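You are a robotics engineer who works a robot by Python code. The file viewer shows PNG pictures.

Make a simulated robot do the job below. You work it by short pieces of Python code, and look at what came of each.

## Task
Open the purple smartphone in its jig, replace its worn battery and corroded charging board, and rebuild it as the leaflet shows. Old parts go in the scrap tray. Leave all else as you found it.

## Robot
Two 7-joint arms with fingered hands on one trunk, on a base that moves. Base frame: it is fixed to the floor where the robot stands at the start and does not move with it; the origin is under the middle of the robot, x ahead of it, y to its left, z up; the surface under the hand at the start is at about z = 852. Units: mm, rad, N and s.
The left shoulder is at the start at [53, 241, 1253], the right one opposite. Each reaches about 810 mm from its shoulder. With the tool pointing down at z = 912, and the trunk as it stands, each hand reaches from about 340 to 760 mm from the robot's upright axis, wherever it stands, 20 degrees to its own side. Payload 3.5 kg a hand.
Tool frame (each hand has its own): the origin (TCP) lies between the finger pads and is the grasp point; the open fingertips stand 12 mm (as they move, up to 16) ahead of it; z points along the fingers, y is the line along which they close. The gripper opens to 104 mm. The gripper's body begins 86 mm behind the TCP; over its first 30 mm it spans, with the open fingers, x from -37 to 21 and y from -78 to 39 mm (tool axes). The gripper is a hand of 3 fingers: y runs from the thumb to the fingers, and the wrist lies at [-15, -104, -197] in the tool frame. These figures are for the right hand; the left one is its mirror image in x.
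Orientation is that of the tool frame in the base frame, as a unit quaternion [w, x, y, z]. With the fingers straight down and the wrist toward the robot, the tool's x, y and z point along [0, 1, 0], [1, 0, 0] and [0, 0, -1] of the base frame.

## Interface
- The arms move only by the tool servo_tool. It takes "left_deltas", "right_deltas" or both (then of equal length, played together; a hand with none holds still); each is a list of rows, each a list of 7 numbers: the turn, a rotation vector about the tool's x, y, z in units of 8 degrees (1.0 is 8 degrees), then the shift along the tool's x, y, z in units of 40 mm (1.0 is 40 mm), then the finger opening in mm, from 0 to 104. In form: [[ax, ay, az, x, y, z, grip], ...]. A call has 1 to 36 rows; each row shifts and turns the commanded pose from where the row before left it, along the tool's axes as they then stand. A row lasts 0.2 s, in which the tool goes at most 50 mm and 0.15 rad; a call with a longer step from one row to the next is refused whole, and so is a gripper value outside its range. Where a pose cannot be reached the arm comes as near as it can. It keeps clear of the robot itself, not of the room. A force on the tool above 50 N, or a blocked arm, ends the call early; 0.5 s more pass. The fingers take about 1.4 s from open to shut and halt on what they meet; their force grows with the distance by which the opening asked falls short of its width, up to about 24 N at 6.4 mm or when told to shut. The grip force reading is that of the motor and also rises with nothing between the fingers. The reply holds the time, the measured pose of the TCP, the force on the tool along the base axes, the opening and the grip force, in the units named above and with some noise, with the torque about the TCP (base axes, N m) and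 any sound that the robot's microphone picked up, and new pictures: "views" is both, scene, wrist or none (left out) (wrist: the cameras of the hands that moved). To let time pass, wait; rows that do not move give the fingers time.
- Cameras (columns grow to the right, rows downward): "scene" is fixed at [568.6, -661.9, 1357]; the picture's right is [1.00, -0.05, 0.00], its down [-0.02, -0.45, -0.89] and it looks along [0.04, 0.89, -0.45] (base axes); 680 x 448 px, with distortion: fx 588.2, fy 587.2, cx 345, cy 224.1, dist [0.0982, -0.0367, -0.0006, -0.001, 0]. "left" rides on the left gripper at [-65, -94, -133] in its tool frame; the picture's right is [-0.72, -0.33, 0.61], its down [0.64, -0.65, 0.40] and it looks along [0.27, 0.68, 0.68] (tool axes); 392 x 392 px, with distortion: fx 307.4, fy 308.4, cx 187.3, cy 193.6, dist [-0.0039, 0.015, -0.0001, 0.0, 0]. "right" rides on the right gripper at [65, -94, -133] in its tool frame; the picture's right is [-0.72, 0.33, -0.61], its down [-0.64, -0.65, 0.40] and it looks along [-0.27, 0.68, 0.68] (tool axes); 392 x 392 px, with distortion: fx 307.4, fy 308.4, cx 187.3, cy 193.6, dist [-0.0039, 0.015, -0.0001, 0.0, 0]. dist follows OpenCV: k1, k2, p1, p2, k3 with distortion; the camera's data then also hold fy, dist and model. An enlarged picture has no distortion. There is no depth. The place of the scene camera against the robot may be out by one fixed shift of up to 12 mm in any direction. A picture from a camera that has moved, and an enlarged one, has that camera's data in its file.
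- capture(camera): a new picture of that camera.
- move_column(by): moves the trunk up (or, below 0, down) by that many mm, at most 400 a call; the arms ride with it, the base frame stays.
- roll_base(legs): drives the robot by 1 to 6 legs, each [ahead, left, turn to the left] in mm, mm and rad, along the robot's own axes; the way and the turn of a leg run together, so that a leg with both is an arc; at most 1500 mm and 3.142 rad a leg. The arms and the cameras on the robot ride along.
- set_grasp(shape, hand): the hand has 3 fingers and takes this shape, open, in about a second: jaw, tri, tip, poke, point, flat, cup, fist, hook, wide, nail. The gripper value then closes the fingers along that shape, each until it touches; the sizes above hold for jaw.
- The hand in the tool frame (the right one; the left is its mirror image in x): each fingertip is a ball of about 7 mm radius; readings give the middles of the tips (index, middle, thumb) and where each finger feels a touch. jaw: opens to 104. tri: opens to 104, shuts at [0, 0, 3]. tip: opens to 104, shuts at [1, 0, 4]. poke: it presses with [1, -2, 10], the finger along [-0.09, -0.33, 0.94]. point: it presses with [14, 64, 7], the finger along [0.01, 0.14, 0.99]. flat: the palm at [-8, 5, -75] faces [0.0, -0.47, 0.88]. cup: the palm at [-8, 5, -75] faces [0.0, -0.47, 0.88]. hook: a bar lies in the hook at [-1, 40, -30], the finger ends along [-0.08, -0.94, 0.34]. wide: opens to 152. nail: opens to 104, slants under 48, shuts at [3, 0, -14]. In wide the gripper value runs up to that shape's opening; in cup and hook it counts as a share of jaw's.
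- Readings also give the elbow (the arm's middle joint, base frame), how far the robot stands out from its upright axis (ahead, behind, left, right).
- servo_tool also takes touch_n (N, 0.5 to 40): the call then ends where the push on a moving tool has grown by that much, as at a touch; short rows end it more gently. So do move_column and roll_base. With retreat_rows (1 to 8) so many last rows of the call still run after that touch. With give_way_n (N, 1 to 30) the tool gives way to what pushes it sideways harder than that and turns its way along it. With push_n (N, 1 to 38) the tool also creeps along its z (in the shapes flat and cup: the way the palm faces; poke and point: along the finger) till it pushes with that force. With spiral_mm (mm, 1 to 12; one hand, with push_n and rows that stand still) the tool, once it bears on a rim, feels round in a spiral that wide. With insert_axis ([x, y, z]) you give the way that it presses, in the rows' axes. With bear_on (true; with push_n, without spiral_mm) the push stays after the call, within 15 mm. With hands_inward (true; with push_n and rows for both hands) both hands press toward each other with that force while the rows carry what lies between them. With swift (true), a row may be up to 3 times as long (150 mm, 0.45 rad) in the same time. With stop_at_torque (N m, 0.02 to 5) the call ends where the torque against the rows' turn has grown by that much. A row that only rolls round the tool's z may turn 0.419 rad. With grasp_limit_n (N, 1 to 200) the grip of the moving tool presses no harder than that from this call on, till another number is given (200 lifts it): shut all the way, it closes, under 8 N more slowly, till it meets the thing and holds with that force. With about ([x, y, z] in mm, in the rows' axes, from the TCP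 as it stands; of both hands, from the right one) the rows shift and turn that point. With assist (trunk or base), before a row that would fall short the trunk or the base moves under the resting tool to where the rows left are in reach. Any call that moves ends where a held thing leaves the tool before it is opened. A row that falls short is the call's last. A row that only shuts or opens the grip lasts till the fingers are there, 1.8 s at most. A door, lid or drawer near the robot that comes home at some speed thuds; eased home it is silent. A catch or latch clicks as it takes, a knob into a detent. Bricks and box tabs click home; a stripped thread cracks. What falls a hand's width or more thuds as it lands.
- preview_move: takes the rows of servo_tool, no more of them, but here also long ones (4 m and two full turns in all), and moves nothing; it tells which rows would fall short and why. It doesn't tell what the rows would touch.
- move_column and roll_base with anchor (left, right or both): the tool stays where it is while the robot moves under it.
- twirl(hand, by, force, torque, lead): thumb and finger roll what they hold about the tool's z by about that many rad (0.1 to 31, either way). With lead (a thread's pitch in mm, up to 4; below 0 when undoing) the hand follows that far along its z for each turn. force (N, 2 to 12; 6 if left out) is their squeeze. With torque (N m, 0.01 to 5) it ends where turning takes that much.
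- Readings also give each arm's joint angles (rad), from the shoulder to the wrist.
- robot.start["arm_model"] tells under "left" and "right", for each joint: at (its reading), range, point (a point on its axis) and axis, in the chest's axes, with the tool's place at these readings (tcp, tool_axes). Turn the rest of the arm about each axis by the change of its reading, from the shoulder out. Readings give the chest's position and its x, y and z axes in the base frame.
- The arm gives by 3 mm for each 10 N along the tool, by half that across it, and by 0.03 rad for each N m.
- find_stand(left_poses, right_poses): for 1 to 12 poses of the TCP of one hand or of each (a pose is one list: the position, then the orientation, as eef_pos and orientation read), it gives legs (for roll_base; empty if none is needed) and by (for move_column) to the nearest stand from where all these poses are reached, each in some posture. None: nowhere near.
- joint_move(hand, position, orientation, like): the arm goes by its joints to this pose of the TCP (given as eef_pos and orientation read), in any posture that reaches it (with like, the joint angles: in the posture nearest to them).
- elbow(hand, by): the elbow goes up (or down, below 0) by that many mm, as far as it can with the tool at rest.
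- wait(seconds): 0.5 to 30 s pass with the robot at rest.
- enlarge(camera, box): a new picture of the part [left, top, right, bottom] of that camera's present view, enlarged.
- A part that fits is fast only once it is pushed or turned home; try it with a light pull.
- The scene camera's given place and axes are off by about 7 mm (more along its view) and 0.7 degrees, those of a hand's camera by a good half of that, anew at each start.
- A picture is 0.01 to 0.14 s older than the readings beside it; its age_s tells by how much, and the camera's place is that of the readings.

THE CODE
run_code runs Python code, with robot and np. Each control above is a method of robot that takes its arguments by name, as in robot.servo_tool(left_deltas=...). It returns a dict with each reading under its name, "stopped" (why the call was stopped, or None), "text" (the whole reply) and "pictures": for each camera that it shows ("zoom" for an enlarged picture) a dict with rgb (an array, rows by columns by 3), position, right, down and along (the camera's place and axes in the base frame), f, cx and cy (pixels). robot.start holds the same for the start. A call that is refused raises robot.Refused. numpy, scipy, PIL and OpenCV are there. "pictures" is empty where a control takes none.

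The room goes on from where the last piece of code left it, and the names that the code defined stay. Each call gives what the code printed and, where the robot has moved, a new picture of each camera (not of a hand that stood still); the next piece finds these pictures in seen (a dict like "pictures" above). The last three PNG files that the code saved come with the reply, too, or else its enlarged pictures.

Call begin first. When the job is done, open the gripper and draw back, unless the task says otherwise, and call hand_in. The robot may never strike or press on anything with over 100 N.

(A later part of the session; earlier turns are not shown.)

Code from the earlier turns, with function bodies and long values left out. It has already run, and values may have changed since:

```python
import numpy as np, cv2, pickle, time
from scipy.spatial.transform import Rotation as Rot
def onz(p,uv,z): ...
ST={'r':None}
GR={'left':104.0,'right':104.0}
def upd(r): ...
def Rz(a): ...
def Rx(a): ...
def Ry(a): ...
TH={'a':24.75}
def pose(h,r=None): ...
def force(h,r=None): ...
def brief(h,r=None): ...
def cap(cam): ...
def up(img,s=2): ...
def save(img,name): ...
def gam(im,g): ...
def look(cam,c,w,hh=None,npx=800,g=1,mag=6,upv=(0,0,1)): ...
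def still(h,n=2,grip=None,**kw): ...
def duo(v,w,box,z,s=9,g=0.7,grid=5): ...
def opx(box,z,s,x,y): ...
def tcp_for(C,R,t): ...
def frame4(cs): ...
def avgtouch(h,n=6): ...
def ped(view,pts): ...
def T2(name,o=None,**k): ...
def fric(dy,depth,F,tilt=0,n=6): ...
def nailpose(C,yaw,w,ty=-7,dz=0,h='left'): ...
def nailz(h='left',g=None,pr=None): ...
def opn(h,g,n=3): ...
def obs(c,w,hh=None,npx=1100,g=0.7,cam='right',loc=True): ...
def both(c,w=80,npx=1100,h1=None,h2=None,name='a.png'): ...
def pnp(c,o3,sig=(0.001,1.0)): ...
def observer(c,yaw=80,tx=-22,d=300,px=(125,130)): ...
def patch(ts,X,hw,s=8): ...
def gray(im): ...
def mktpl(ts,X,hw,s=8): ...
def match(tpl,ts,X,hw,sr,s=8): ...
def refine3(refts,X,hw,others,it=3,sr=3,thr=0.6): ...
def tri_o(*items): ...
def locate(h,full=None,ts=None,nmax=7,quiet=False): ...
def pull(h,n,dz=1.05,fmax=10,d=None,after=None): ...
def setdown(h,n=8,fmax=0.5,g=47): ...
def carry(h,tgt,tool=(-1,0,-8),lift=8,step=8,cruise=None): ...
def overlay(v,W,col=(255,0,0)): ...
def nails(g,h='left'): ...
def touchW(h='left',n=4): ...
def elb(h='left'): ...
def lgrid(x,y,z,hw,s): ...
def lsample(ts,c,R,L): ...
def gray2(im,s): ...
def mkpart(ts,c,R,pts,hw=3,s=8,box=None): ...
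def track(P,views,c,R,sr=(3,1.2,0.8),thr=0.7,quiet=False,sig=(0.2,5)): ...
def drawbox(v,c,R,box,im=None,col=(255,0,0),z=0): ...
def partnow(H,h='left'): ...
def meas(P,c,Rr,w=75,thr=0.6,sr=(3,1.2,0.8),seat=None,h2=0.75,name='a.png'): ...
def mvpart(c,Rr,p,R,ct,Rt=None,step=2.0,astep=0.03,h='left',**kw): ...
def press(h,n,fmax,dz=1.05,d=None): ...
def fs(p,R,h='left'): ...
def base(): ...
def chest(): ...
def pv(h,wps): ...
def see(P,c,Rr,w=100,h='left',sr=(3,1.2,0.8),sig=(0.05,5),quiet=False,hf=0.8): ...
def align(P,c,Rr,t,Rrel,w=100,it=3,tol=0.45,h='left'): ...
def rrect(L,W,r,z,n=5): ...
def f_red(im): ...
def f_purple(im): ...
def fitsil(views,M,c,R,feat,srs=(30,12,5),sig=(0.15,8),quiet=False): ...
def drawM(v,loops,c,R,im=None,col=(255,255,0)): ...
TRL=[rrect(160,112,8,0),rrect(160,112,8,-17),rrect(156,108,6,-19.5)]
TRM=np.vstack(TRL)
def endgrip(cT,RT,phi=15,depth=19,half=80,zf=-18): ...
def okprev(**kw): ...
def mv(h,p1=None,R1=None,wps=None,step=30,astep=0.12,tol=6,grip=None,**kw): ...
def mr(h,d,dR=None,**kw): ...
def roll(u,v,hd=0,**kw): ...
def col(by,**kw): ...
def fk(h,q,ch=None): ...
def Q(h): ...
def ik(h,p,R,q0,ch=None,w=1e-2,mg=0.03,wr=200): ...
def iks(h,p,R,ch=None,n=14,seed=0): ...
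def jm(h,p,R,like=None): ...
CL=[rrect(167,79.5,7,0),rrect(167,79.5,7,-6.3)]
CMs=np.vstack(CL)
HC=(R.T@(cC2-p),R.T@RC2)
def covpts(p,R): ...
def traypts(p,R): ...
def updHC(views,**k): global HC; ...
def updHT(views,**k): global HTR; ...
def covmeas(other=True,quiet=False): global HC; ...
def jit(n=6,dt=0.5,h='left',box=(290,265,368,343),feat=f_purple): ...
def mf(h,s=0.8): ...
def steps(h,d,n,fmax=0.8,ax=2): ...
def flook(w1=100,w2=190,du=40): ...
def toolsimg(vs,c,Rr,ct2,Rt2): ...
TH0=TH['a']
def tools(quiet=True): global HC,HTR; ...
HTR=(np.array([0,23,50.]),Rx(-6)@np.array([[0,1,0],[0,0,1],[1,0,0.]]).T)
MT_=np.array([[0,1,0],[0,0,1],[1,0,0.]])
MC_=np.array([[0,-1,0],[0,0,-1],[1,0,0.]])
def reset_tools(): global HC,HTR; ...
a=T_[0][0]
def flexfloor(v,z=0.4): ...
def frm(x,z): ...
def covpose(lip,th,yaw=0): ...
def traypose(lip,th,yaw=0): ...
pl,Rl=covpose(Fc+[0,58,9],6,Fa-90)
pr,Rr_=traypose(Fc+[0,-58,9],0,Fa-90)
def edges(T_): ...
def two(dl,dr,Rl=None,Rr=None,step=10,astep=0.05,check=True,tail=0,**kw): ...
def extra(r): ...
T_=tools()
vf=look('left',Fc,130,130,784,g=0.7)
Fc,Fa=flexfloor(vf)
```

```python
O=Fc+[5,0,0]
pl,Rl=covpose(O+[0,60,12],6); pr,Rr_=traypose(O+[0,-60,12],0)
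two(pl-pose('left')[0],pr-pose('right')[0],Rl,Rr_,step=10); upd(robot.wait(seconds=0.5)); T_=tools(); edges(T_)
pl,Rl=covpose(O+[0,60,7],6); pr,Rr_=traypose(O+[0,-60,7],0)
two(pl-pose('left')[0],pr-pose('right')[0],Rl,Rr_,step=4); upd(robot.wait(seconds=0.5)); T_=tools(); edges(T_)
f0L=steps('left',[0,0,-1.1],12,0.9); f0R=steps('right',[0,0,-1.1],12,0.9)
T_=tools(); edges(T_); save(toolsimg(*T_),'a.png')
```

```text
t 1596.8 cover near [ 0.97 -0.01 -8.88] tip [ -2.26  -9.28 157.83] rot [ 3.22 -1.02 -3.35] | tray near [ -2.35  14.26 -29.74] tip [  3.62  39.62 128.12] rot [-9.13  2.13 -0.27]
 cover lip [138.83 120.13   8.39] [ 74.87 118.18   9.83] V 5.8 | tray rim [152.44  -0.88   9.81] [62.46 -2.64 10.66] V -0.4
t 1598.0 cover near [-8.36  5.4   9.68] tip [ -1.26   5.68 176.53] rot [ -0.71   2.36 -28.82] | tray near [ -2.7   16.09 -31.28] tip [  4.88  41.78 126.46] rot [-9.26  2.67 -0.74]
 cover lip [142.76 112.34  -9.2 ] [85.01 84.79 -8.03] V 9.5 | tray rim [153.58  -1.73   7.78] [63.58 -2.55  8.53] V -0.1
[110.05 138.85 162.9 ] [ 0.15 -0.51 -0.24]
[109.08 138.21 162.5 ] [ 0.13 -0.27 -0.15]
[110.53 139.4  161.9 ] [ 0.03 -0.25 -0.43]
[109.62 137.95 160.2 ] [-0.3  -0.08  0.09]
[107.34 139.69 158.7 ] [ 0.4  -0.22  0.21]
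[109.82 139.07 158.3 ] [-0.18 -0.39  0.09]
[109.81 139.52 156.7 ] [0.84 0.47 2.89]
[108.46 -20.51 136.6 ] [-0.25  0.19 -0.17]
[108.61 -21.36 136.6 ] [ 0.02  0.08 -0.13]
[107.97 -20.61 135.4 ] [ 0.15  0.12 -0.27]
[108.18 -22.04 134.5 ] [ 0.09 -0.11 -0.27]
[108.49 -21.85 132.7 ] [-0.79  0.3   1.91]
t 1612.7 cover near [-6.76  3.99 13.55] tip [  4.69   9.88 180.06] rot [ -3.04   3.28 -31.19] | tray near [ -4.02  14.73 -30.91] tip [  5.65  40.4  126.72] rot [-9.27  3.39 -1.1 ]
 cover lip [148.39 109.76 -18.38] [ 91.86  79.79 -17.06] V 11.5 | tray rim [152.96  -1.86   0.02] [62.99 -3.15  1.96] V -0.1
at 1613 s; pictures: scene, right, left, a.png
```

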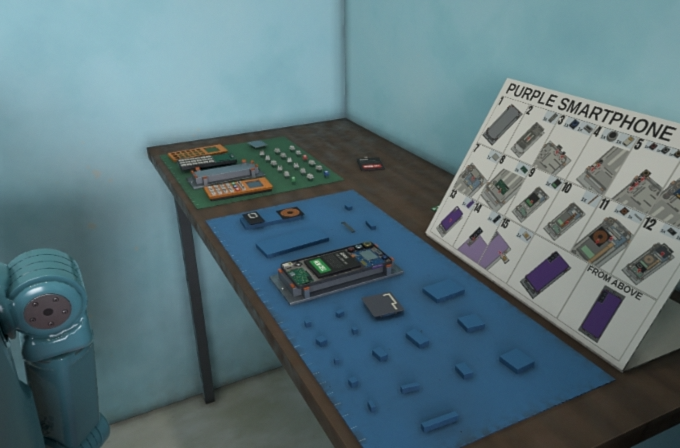

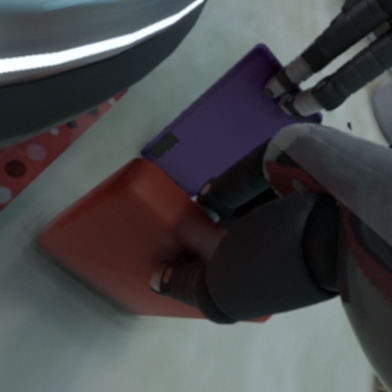

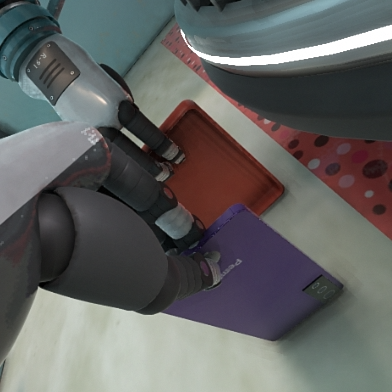

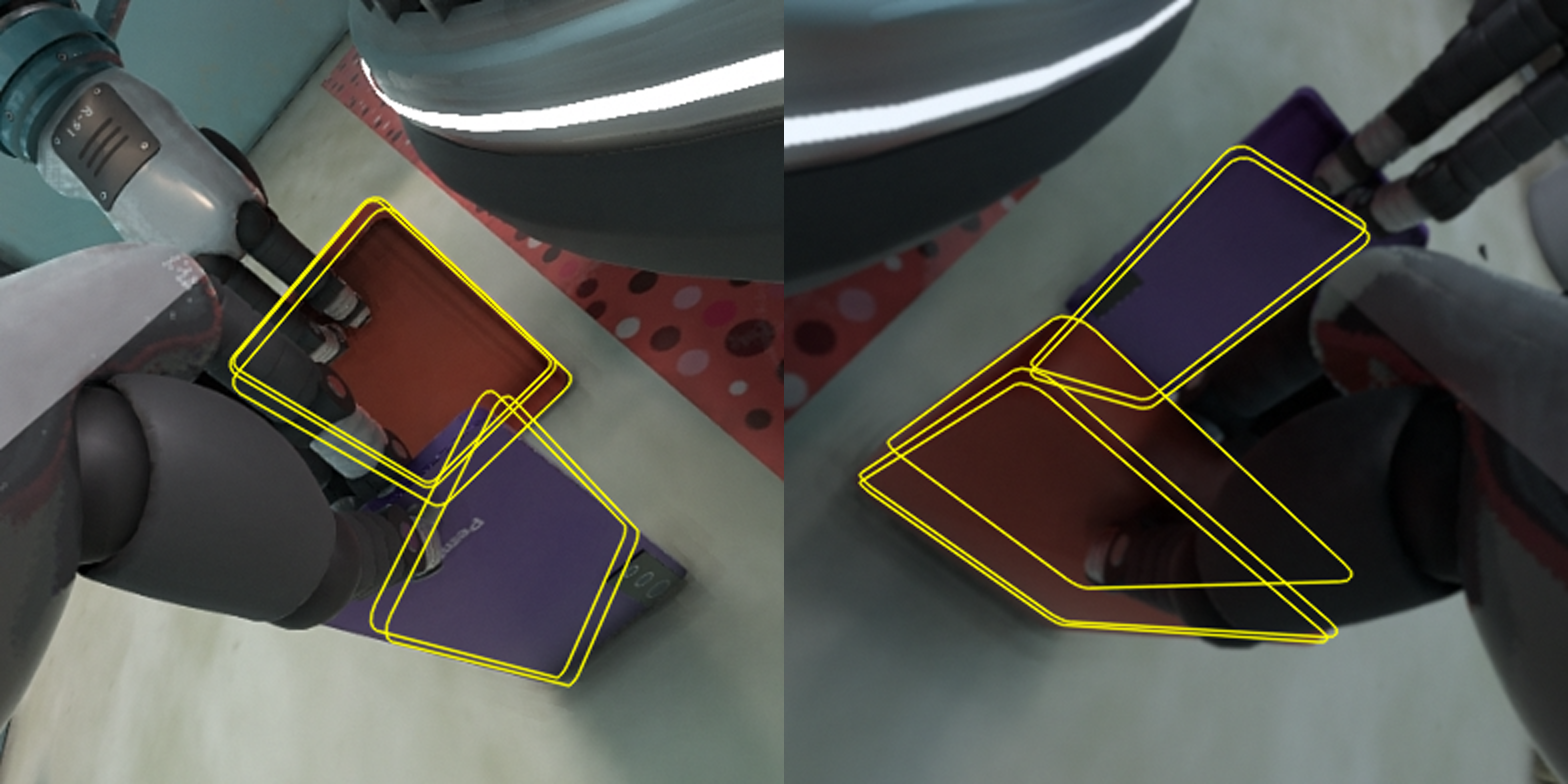

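```python
def tools(quiet=True,srs=(9,6,4),pr=True):
    global HC,HTR
    a=cap('left'); bb=cap('right'); vs=[a,bb]
    p,R=pose('left'); c,Rr,n=fitsil(vs,CMs,p+R@HC[0],R@HC[1],f_purple,srs=srs,sig=(0.06,3),quiet=quiet); HC=(R.T@(c-p),R.T@Rr)
    p,R=pose('right'); c2,R2,n=fitsil(vs,TRM,p+R@HTR[0],R@HTR[1],f_red,srs=srs,sig=(0.06,3),quiet=quiet); HTR=(R.T@(c2-p),R.T@R2)
    if pr: print('t',ST['r']['time_s'],'cover near',HC[0]-HC[1]@[83.5,0,0],'tip',HC[0]+HC[1]@[83.5,0,0],'rot',np.degrees(Rot.from_matrix(HC[1]@MC_.T).as_rotvec()),'| tray tip',HTR[0]+HTR[1]@[80,0,0],'rot',np.degrees(Rot.from_matrix(HTR[1]@MT_.T).as_rotvec()))
    return vs,c,Rr,c2,R2
HC=(np.array([0.5,-4,73.]),Rx(3)@MC_)
T_=tools(False); edges(T_); print(mf('left')-f0L,mf('right')-f0R)
_,c,Rr,c2,R2=T_
v1=look('left',c+Rr@[83.5,0,0],110,55,784,g=0.6); v2=look('left',c2+R2@[80,30,0],110,55,784,g=0.6); v3=look('right',c+Rr@[83.5,15,-6],110,55,784,g=0.6); v4=look('right',c2+R2@[80,0,-19],150,75,784,g=0.6)
D=lambda w:drawM(w,TRL,c2,R2,drawM(w,CL,c,Rr))
save(np.vstack([np.hstack([D(v1),D(v2)]),np.hstack([D(v3),D(v4)])]),'a.png')
```

```text
fitsil n [23 21] res 0.55 dc [ 1.66 -0.52 -0.91] drot [-0.29  0.71  3.35]
fitsil n [13 27] res 0.23 dc [0.06 0.27 0.09] drot [ 0.28 -0.04 -0.1 ]
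t 1612.7 cover near [ 2.62  0.27 -9.39] tip [  1.7   -7.74 157.41] rot [ 2.76 -0.23 -3.42] | tray tip [  5.53  41.04 126.53] rot [-9.55  3.36 -0.99]
 cover lip [146.9  115.19   1.53] [ 82.91 115.13   0.56] V 6.6 | tray rim [153.08  -1.27   0.14] [63.11 -2.41  2.01] V 0.2
[0.83 0.39 3.78] [-0.46 -0.03  1.59]
at 1614 s; pictures: scene, a.png
```

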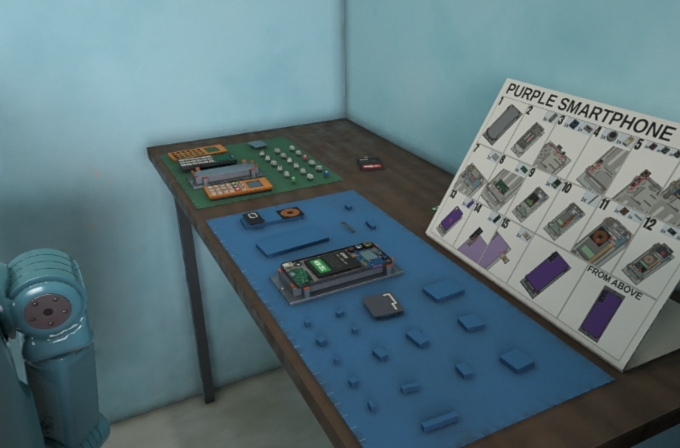

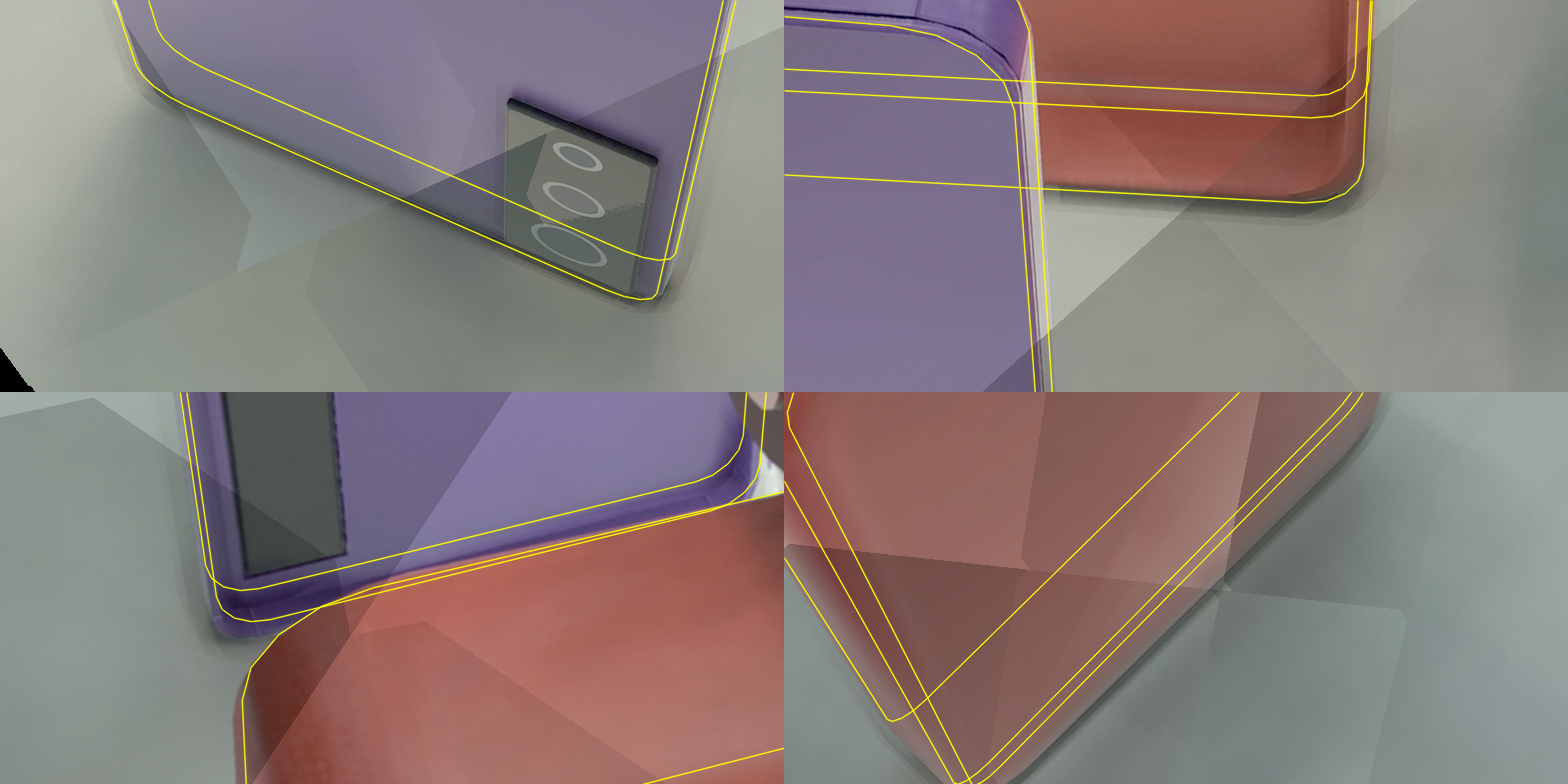

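```python
def gap(T_):
    _,c,Rr,c2,R2=T_; A=c+Rr@[83.5,0,-6.3]; B=c2+R2@[80,0,0]; return A,B
def stat(T_=None):
    T_=T_ or tools(pr=False); A,B=gap(T_); upd(robot.wait(seconds=0.8))
    print('lip',A,'rim',B,'gap %.1f'%np.linalg.norm(A-B),'| tilt c %.1f t %.1f'%(np.degrees(Rot.from_matrix(HC[1]@MC_.T).as_rotvec())[0],np.degrees(Rot.from_matrix(HTR[1]@MT_.T).as_rotvec())[0]),'| FL',force('left')-f0L,'FR',force('right')-f0R); return T_
two([0,0,1.2],[0,0,0.0],None,Ry(-1)@pose('right')[1]); stat()
for i in range(4):
    two([0,-3.5,0],[0,3.5,0],step=2); T_=stat()
save(toolsimg(*T_),'a.png')
```

```text
lip [115.06 113.03   0.04] rim [110.14  -3.31   0.37] gap 116.4 | tilt c 2.5 t -9.3 | FL [0.66 0.15 2.49] FR [ 0.24  0.39 -0.05]
lip [114.56 119.44  -0.16] rim [108.64   3.17  -0.04] gap 116.4 | tilt c 5.9 t -9.3 | FL [0.55 0.6  2.21] FR [ 0.17  0.27 -0.22]
lip [114.27 111.2   -0.32] rim [108.99   4.02  -0.33] gap 107.3 | tilt c 4.5 t -9.2 | FL [1.51 0.53 4.69] FR [ 0.41  0.47 -0.4 ]
lip [114.39 110.43   1.13] rim [108.19   8.49   2.79] gap 102.1 | tilt c 5.4 t -9.8 | FL [ 0.65 -0.15  4.6 ] FR [ 0.18  0.26 -0.59]
lip [113.82 111.05  -0.47] rim [108.22  11.48   0.32] gap 99.7 | tilt c 7.1 t -9.4 | FL [0.64 0.42 4.33] FR [-0.06  0.17  0.02]
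at 1622 s; pictures: scene, right, left, a.png
```

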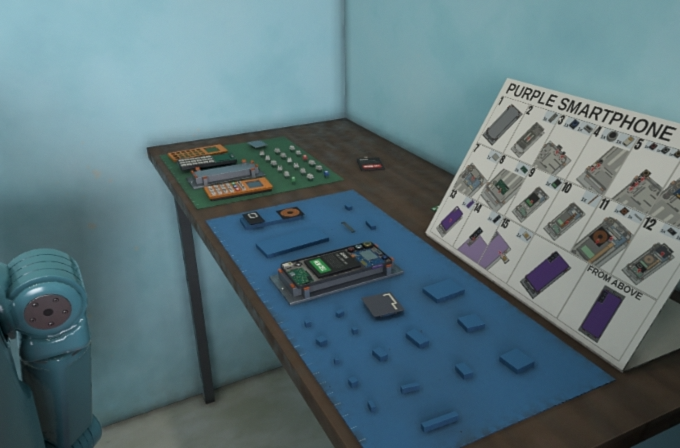

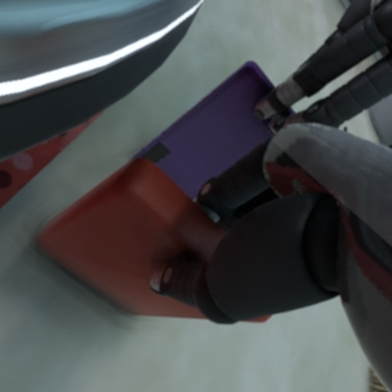

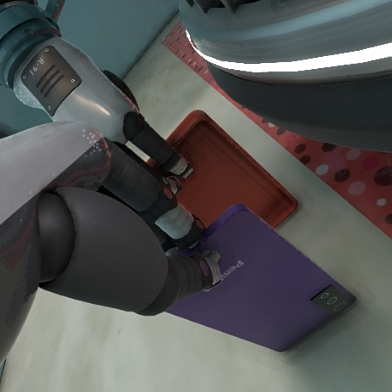

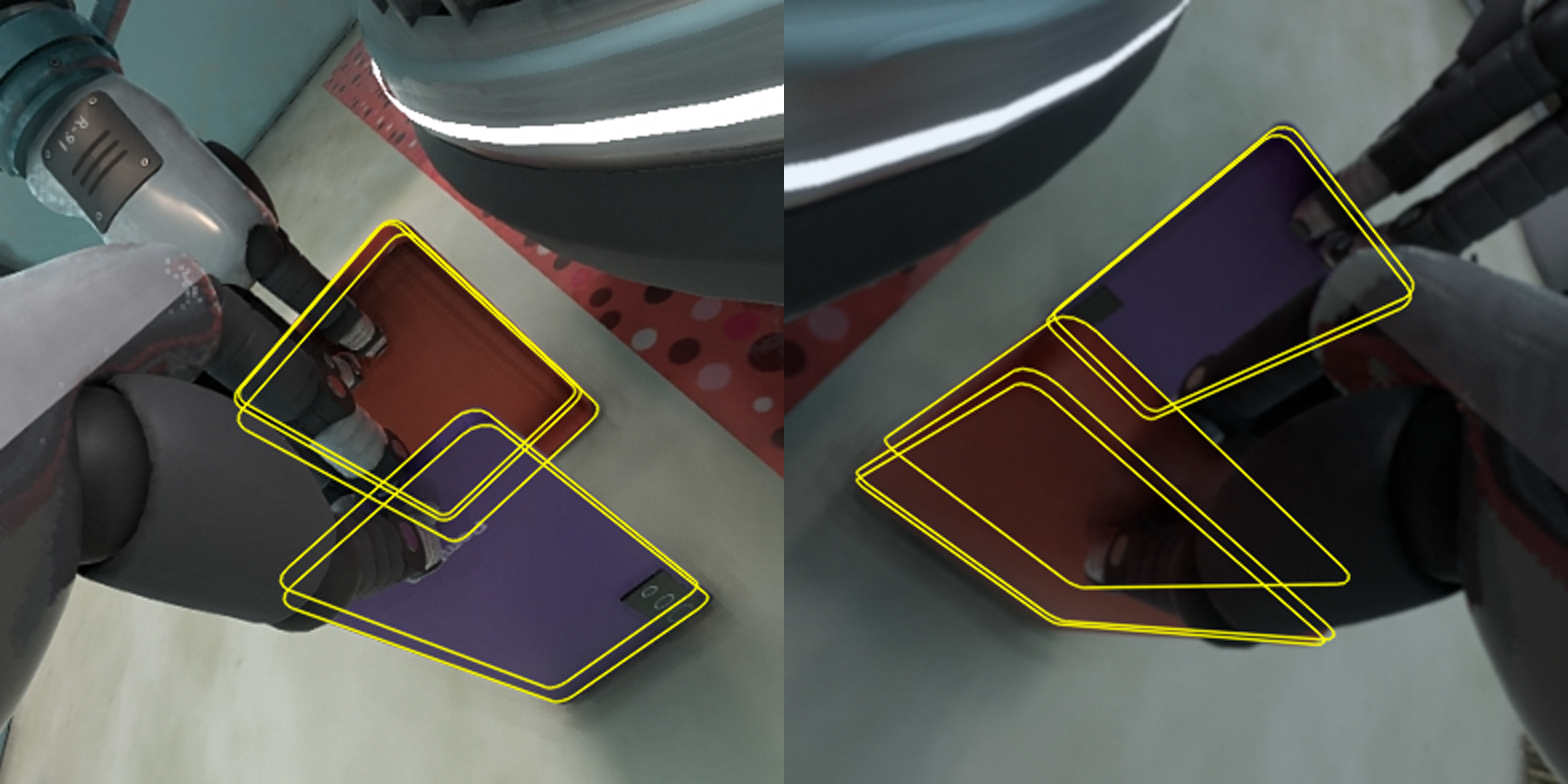

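```python
two([0,0,1.1],[0,0,-1.0]); T_=stat()
for i in range(3):
    two([0,0,0.4 if force('left')[2]-f0L[2]>1.5 else 0],[0,3.5,0],step=2); T_=stat()
print(pose('left')[0],pose('right')[0])
save(toolsimg(*T_),'a.png')
```

```text
lip [112.51 106.85   1.86] rim [108.98  11.84   0.86] gap 95.1 | tilt c 5.4 t -9.2 | FL [-0.05  0.02 -0.19] FR [-0.8  -0.22  2.36]
lip [112.63 108.09   1.47] rim [109.28  11.46   0.3 ] gap 96.7 | tilt c 6.3 t -8.1 | FL [ 0.19 -0.17 -0.07] FR [-2.84 -1.16  6.97]
lip [112.73 109.58   2.04] rim [110.27  13.25   1.39] gap 96.4 | tilt c 6.6 t -7.6 | FL [ 0.32 -0.16 -0.18] FR [-1.52 -0.96  5.81]
lip [113.23 110.82   2.7 ] rim [110.3   14.13   1.64] gap 96.7 | tilt c 6.9 t -6.4 | FL [ 0.27  0.05 -0.23] FR [-2.17 -1.78  9.89]
[109.94 125.07 158.5 ] [107.93   2.2  131.8 ]
at 1628 s; pictures: scene, right, a.png
```

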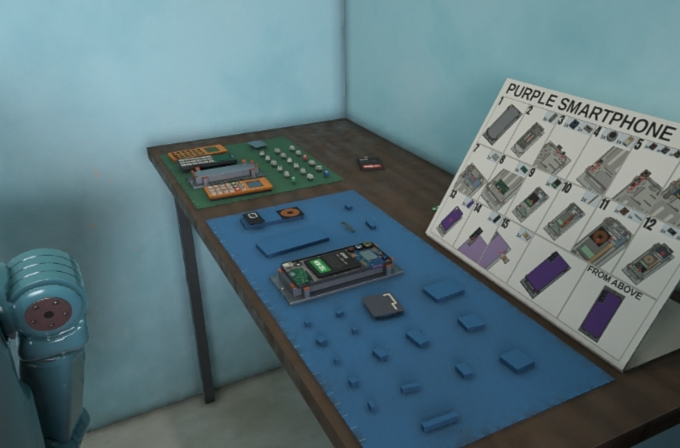

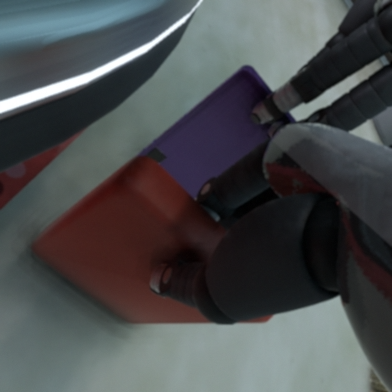

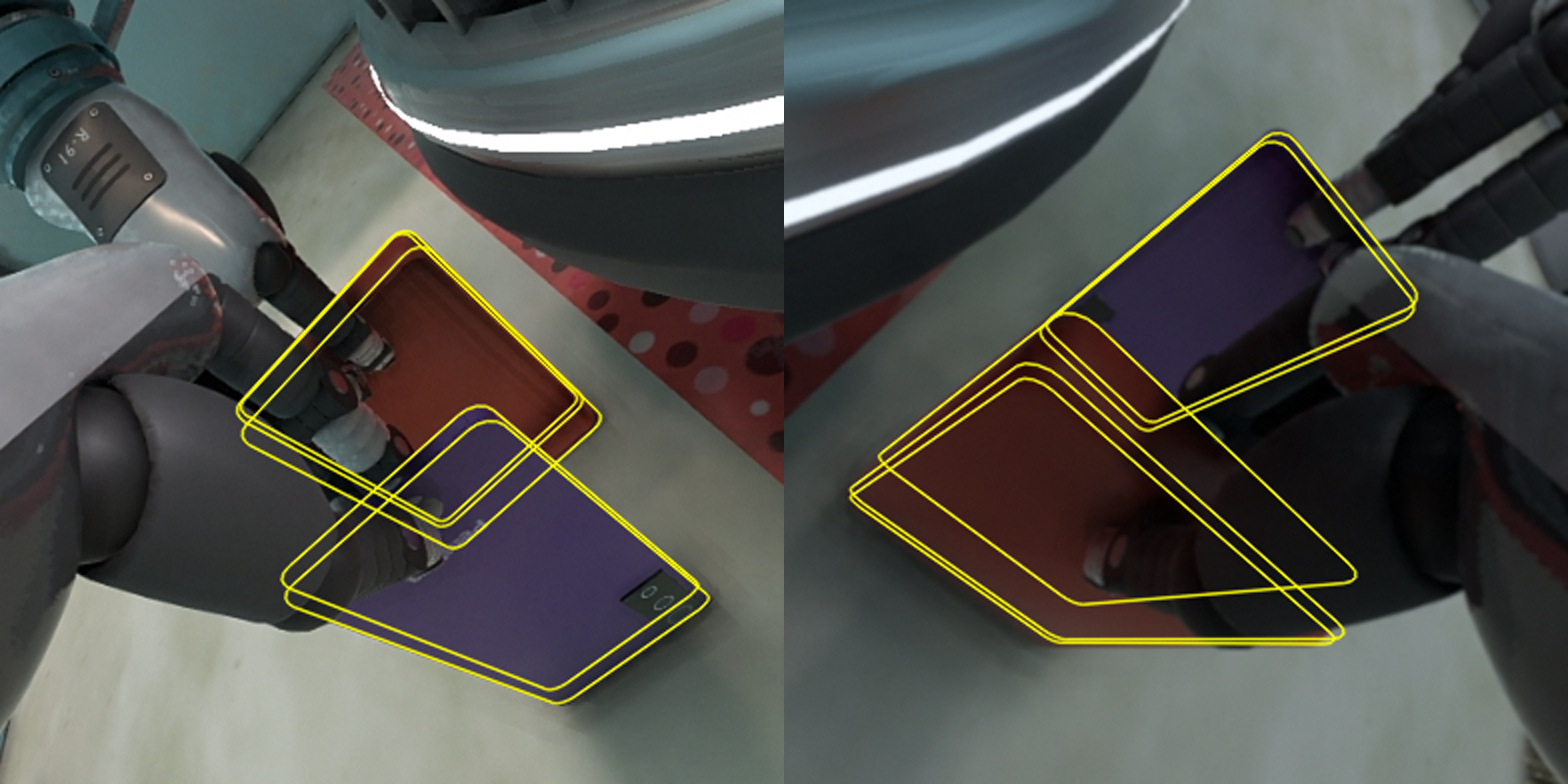

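```python
two([0,0,0],[0,0,2.0],step=1); T_=stat()
two([0,0,0],[0,0,1.1],step=1); T_=stat()
two([0,0,4],[0,0,4],step=1.5); T_=stat()
two([0,0,10],[0,0,10],step=2); T_=stat()
print(pose('left')[0],pose('right')[0])
save(np.hstack([up(gam(w['rgb'],.7)) for w in T_[0]]),'a.png')
```

```text
lip [111.7  113.72   1.44] rim [108.68  16.94   2.66] gap 96.8 | tilt c 8.3 t -7.9 | FL [ 0.29  0.29 -0.18] FR [ 0.01 -0.09 -0.09]
lip [111.15 113.31   1.3 ] rim [108.13  17.08   4.12] gap 96.3 | tilt c 8.0 t -7.8 | FL [0.08 0.25 0.  ] FR [ 0.31 -0.08 -0.24]
lip [110.22 115.76   4.58] rim [109.77  17.88   6.5 ] gap 97.9 | tilt c 8.0 t -7.5 | FL [0.29 0.48 0.05] FR [-0.01 -0.39 -0.17]
lip [103.54 116.36  13.56] rim [107.44  16.25  14.97] gap 100.2 | tilt c 8.4 t -7.3 | FL [ 0.11  0.11 -0.21] FR [-0.35 -0.24  0.34]
[108.98 125.86 172.4 ] [108.3    1.81 149.  ]
at 1636 s; pictures: scene, right, left, a.png
```

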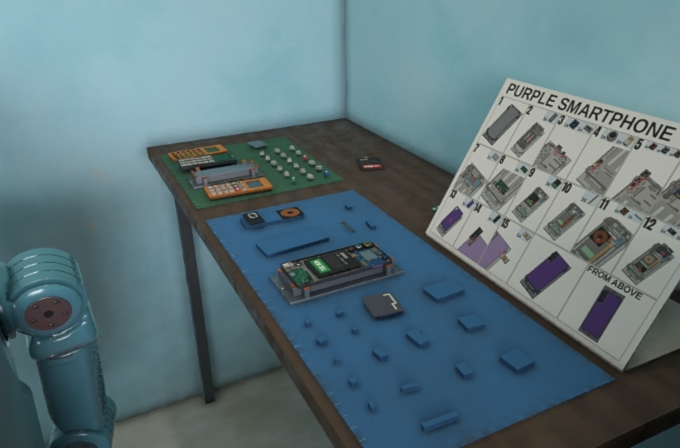

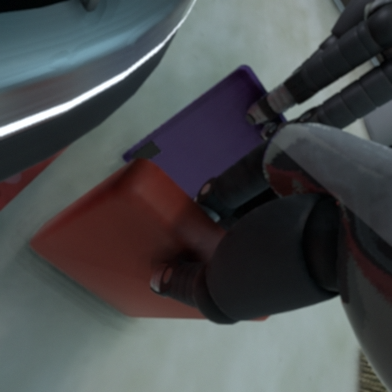

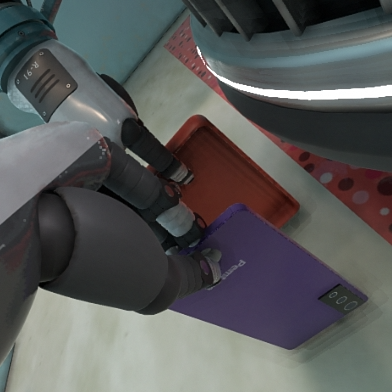

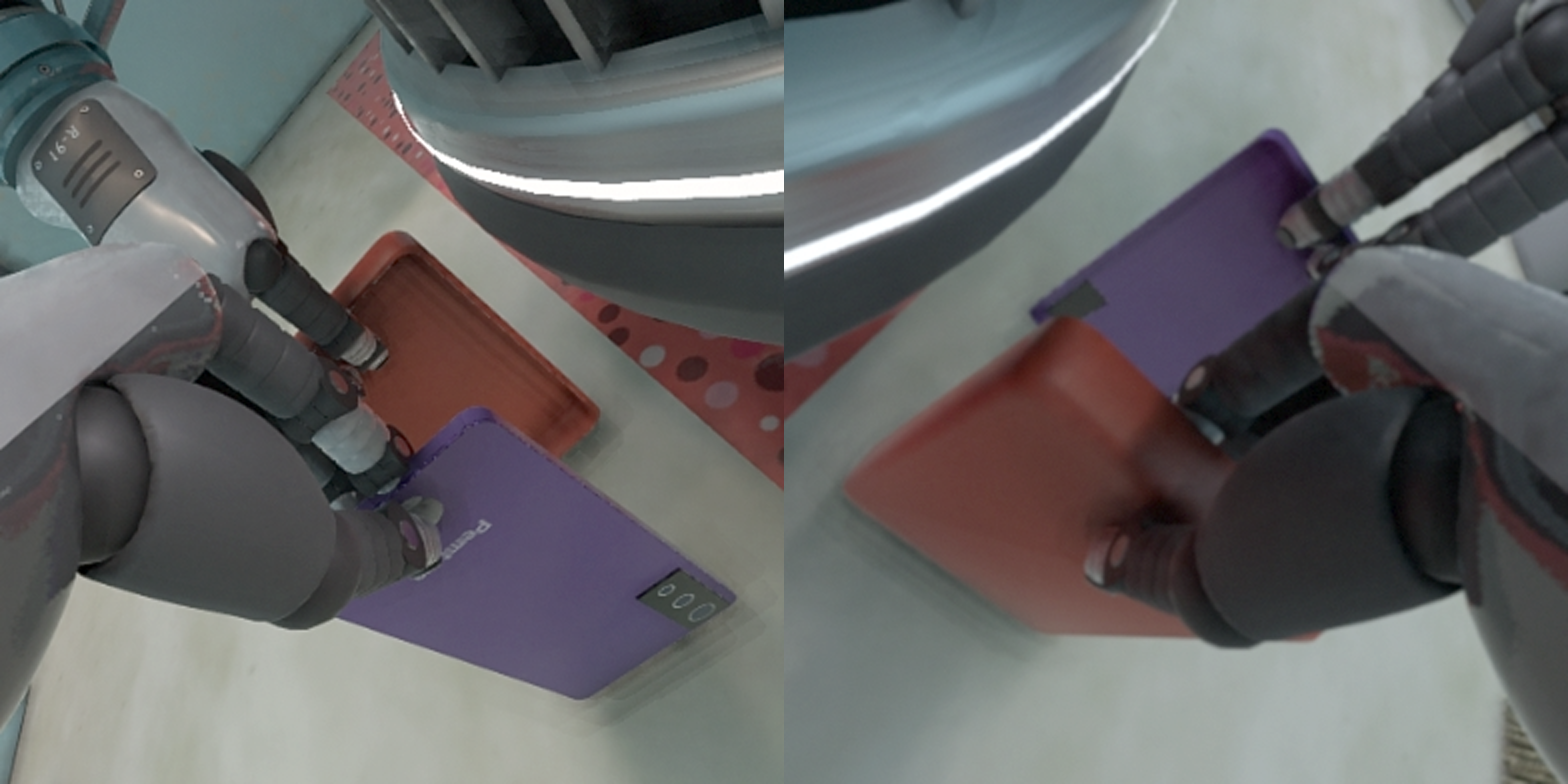

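```python
for i in range(3): T_=tools(); upd(robot.wait(seconds=0.7))
edges(T_)
two([40,0,15],[40,0,15],step=4); T_=tools(); T_=stat(); edges(T_)
save(np.hstack([up(gam(w['rgb'],.7)) for w in T_[0]]),'a.png'); save(toolsimg(*T_),'b.png')
```

```text
t 1636.1 cover near [ 2.4   1.98 -8.82] tip [ -7.81 -22.49 156.06] rot [ 8.39 -3.62  1.43] | tray tip [  7.46  37.09 128.11] rot [-7.31  4.47 -1.47]
t 1636.8 cover near [ 2.37  1.96 -8.82] tip [ -7.79 -22.15 156.12] rot [ 8.26 -3.6   1.4 ] | tray tip [  7.09  36.47 128.3 ] rot [-7.28  4.55 -0.47]
t 1637.5 cover near [ 2.05  1.83 -8.99] tip [ -4.23 -22.06 156.17] rot [ 8.23 -2.15 -0.18] | tray tip [  7.53  36.21 128.42] rot [-6.94  4.54 -1.45]
 cover lip [140.27 114.4   14.4 ] [ 76.38 118.1   15.12] V 0.9 | tray rim [152.21  17.75  14.79] [62.27 16.28 17.74] V -2.2
t 1640.7 cover near [ 1.56  2.75 -7.64] tip [ -6.89 -22.74 157.18] rot [ 8.81 -2.84 -0.95] | tray tip [  8.69  36.04 127.07] rot [-7.92  4.44 -2.21]
lip [146.81 116.83  30.01] rim [146.68  18.09  33.13] gap 98.8 | tilt c 8.8 t -7.9 | FL [ 0.04  0.24 -0.08] FR [-0.01  0.06 -0.24]
 cover lip [178.77 115.35  29.28] [114.85 118.3   30.74] V 0.4 | tray rim [191.64  19.23  31.82] [101.71  16.96  34.45] V -1.3
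at 1642 s; pictures: scene, right, left, a.png, b.png
```

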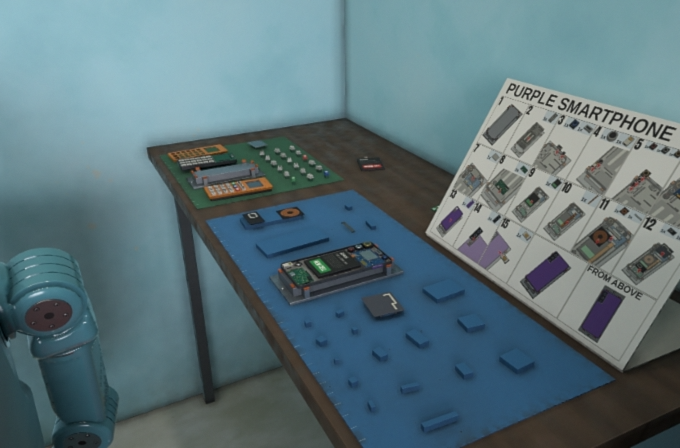

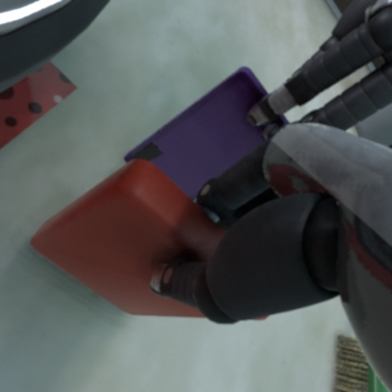

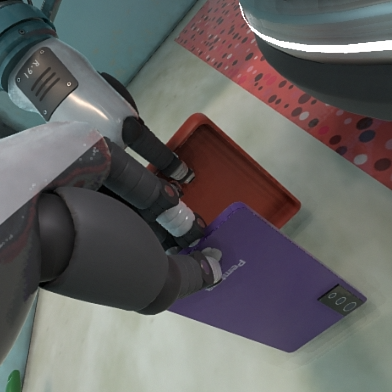

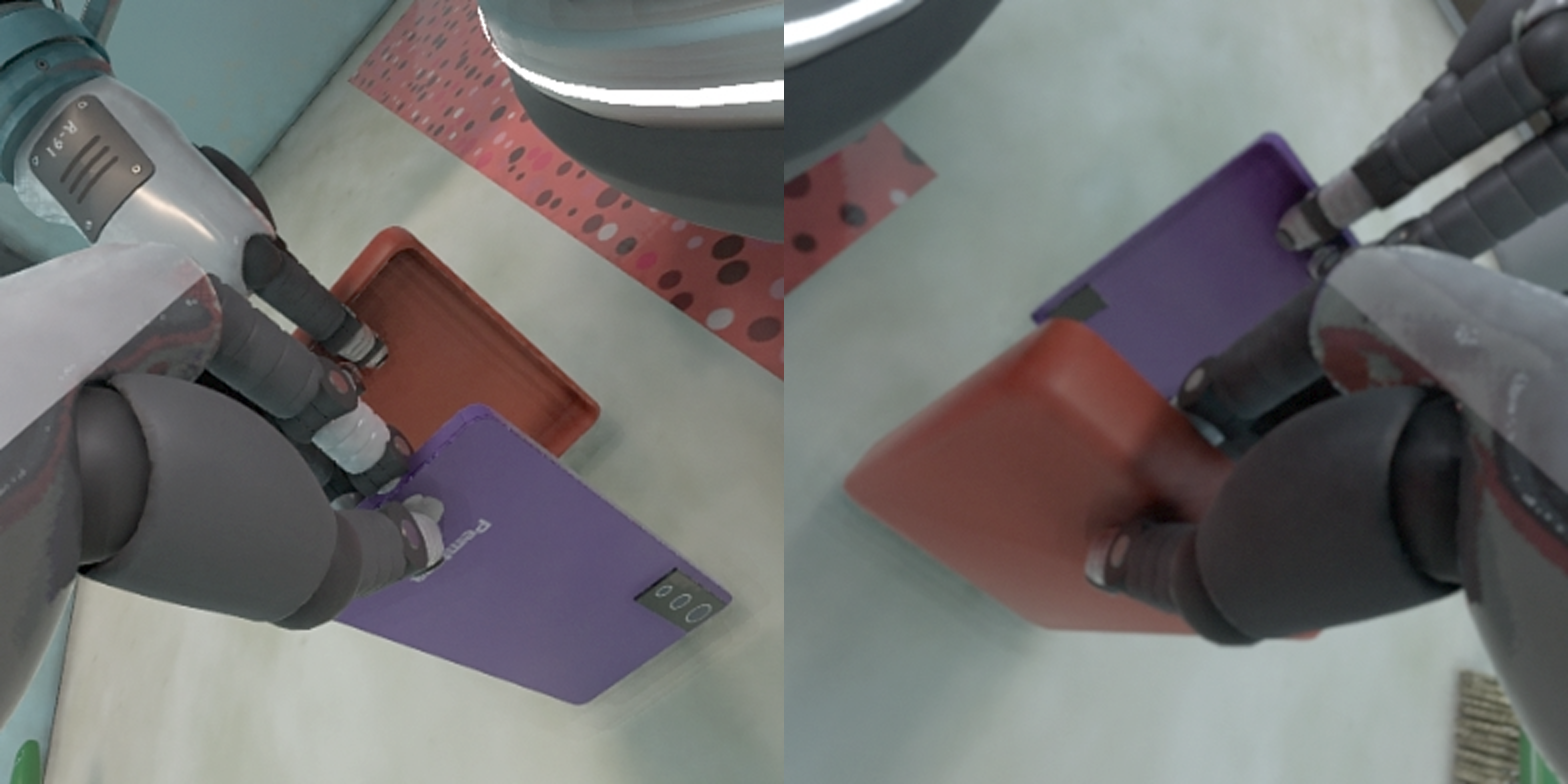

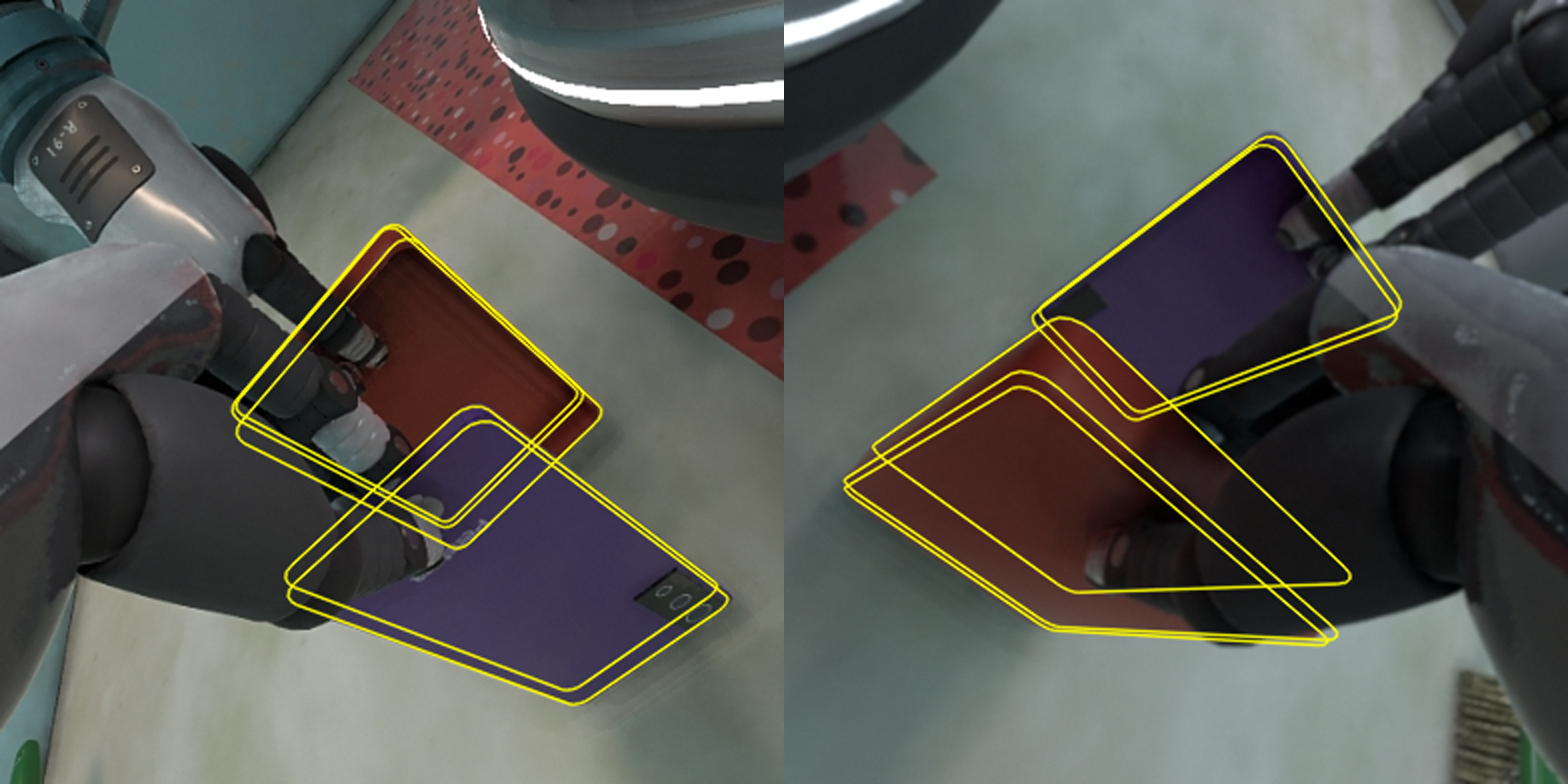

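```python
def held(T_=None):
    T_=T_ or tools(pr=False); A,B=gap(T_); tc=np.degrees(Rot.from_matrix(HC[1]@MC_.T).as_rotvec()); tt=np.degrees(Rot.from_matrix(HTR[1]@MT_.T).as_rotvec())
    print('t',ST['r']['time_s'],'lip',A,'rim',B,'gap %.1f'%np.linalg.norm(A-B),'c',tc,'t',tt,'dTCP',pose('left')[0]-pose('right')[0]); 
    if tc[0]<5 or np.linalg.norm(A-B)<92: save(toolsimg(*T_),'a.png'); raise RuntimeError('preload lost?')
    return T_
two([15,0,60],[15,0,60],step=6); T_=held()
two([20,0,120],[20,0,120],step=10); T_=held(); elb('left'); elb('right')
col(150); T_=held()
save(np.hstack([up(gam(w['rgb'],.7)) for w in T_[0]]),'a.png')
```

```text
t 1644.0 lip [160.46 117.87  90.19] rim [162.29  18.55  92.57] gap 99.4 c [ 8.29 -2.85 -2.33] t [-7.82  3.8  -1.09] dTCP [  1.53 121.88  23.  ]
t 1647.1 lip [180.01 116.77 210.64] rim [182.79  16.11 212.7 ] gap 100.7 c [ 8.59 -3.14 -1.86] t [-7.85  3.79  1.13] dTCP [  1.05 123.21  23.5 ]
   elbow [192.78 451.76 749.8 ] [1.515, 0.637, -2.22, 1.756, 0.3, -0.03, 0.403]
   elbow [  43.9  -302.53  624.8 ] [0.665, 0.461, -1.096, 1.758, 0.59, -0.988, -0.597]
chest [-104.06   49.19 1055.4 ] None [-151.0, 603.0]
t 1649.5 lip [179.82 116.64 361.21] rim [180.43  15.71 362.26] gap 100.9 c [ 9.16 -2.87 -3.07] t [-8.04  4.87  0.79] dTCP [  1.12 122.41  23.  ]
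at 1650 s; pictures: scene, right, left, a.png
```

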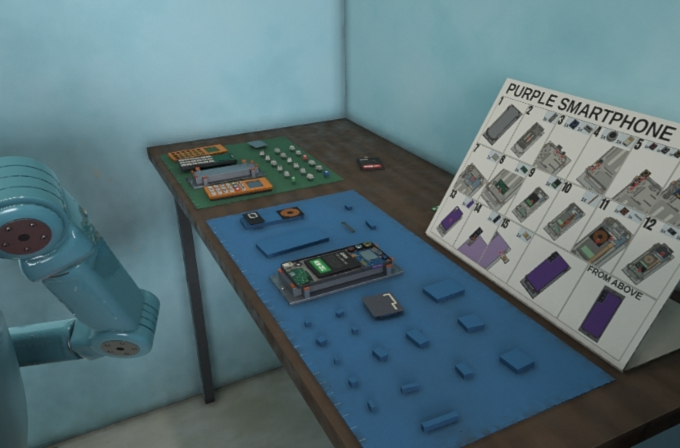

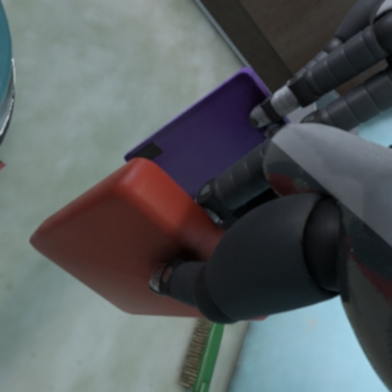

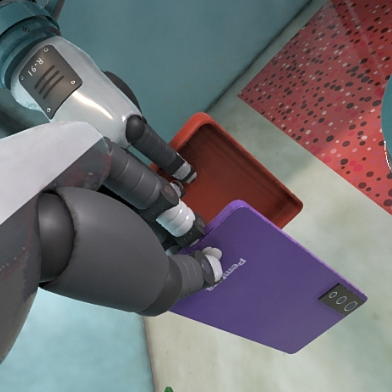

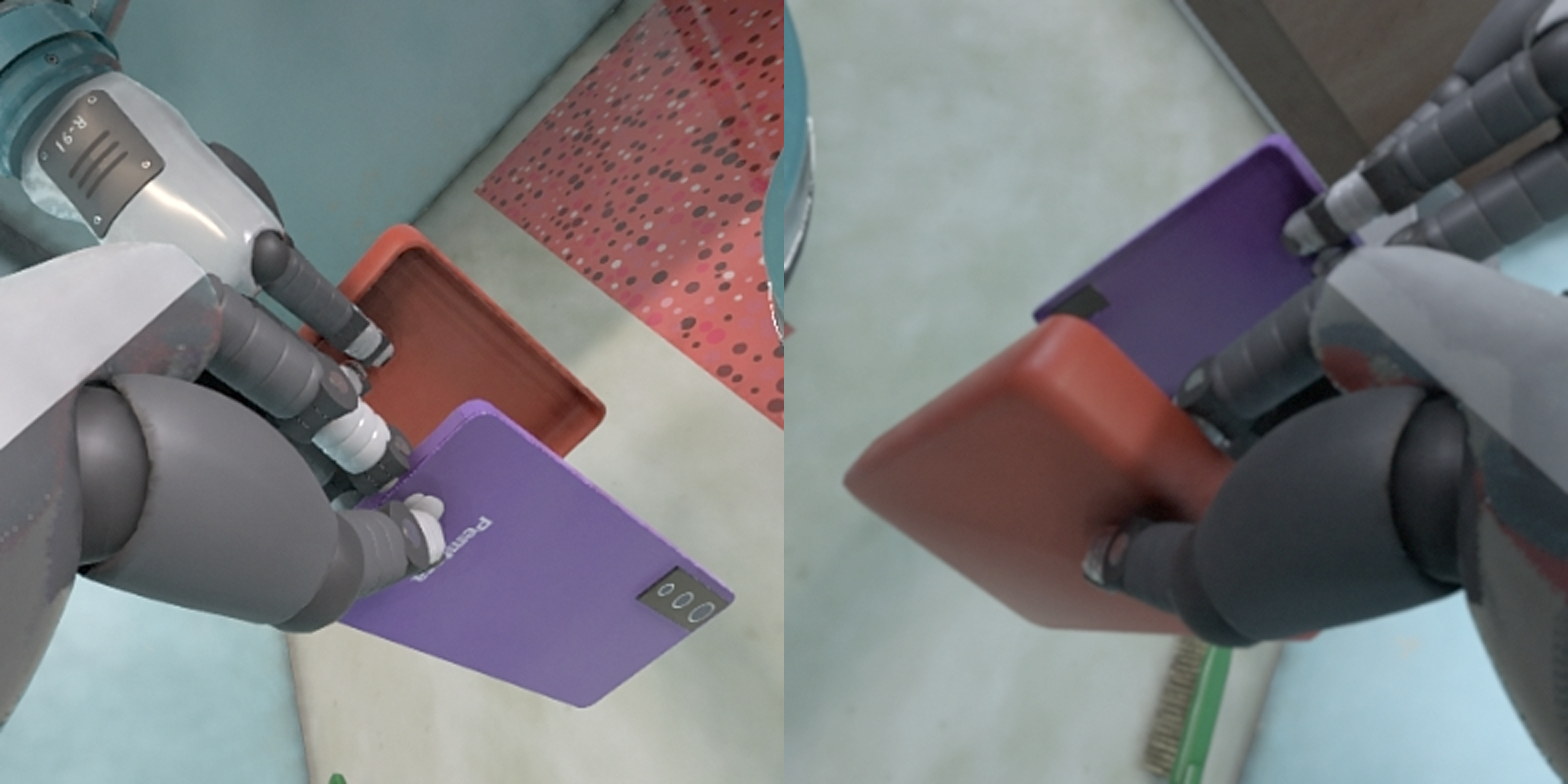

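```python
two([20,0,70],[20,0,70],step=10); T_=held()
col(280); T_=held()
col(225); T_=held(); elb('left'); elb('right'); print(ST['r']['stands out'])
TH['a']=TH0; print(base())
b=base()[0]; r=roll(b[0],b[1],0,touch_n=30); T_=held()
s=cap('scene')
save(np.hstack([up(gam(w['rgb'],.7)) for w in T_[0]]),'a.png')
```

```text
t 1651.6 lip [200.03 116.35 431.72] rim [200.74  14.63 432.91] gap 101.7 c [ 8.86 -2.27 -3.34] t [-7.84  4.87  0.99] dTCP [  1.35 123.85  22.6 ]
chest [-186.44   48.38 1334.9 ] None [-431.0, 323.0]
t 1655.5 lip [199.98 118.51 711.33] rim [199.39  16.77 711.47] gap 101.7 c [ 9.29 -2.81 -2.72] t [-7.98  5.22  1.12] dTCP [  1.31 123.98  24.7 ]
chest [-202.76   48.26 1562.5 ] None [-656.0, 98.0]
t 1658.8 lip [197.15 115.35 936.05] rim [198.08  14.64 937.31] gap 100.7 c [ 8.26 -3.29 -3.25] t [-7.54  5.41 -0.86] dTCP [  2.06 122.29  24.8 ]
   elbow [  89.64  388.2  1479.7 ] [1.347, 0.408, -2.306, 1.276, -0.072, 0.463, 1.14]
   elbow [  -2.16 -248.39 1325.5 ] [0.595, 0.279, -0.972, 1.319, 0.969, -1.124, -0.892]
[478.0, 240.0, 418.0, 378.0]
(array([ -44.45, -203.47,    0.  ]), np.float64(90.9864041598347))
base (array([ -43.56, -205.63,    0.  ]), np.float64(0.28718519062539727)) None
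t 1671.7 lip [ 356.32 -131.95  936.15] rim [ 356.43 -232.89  936.21] gap 100.9 c [10.05 -3.32 -2.7 ] t [-8.2   6.05  0.05] dTCP [  2.5 122.9  24. ]
at 1672 s; pictures: scene, right, left, a.png
```

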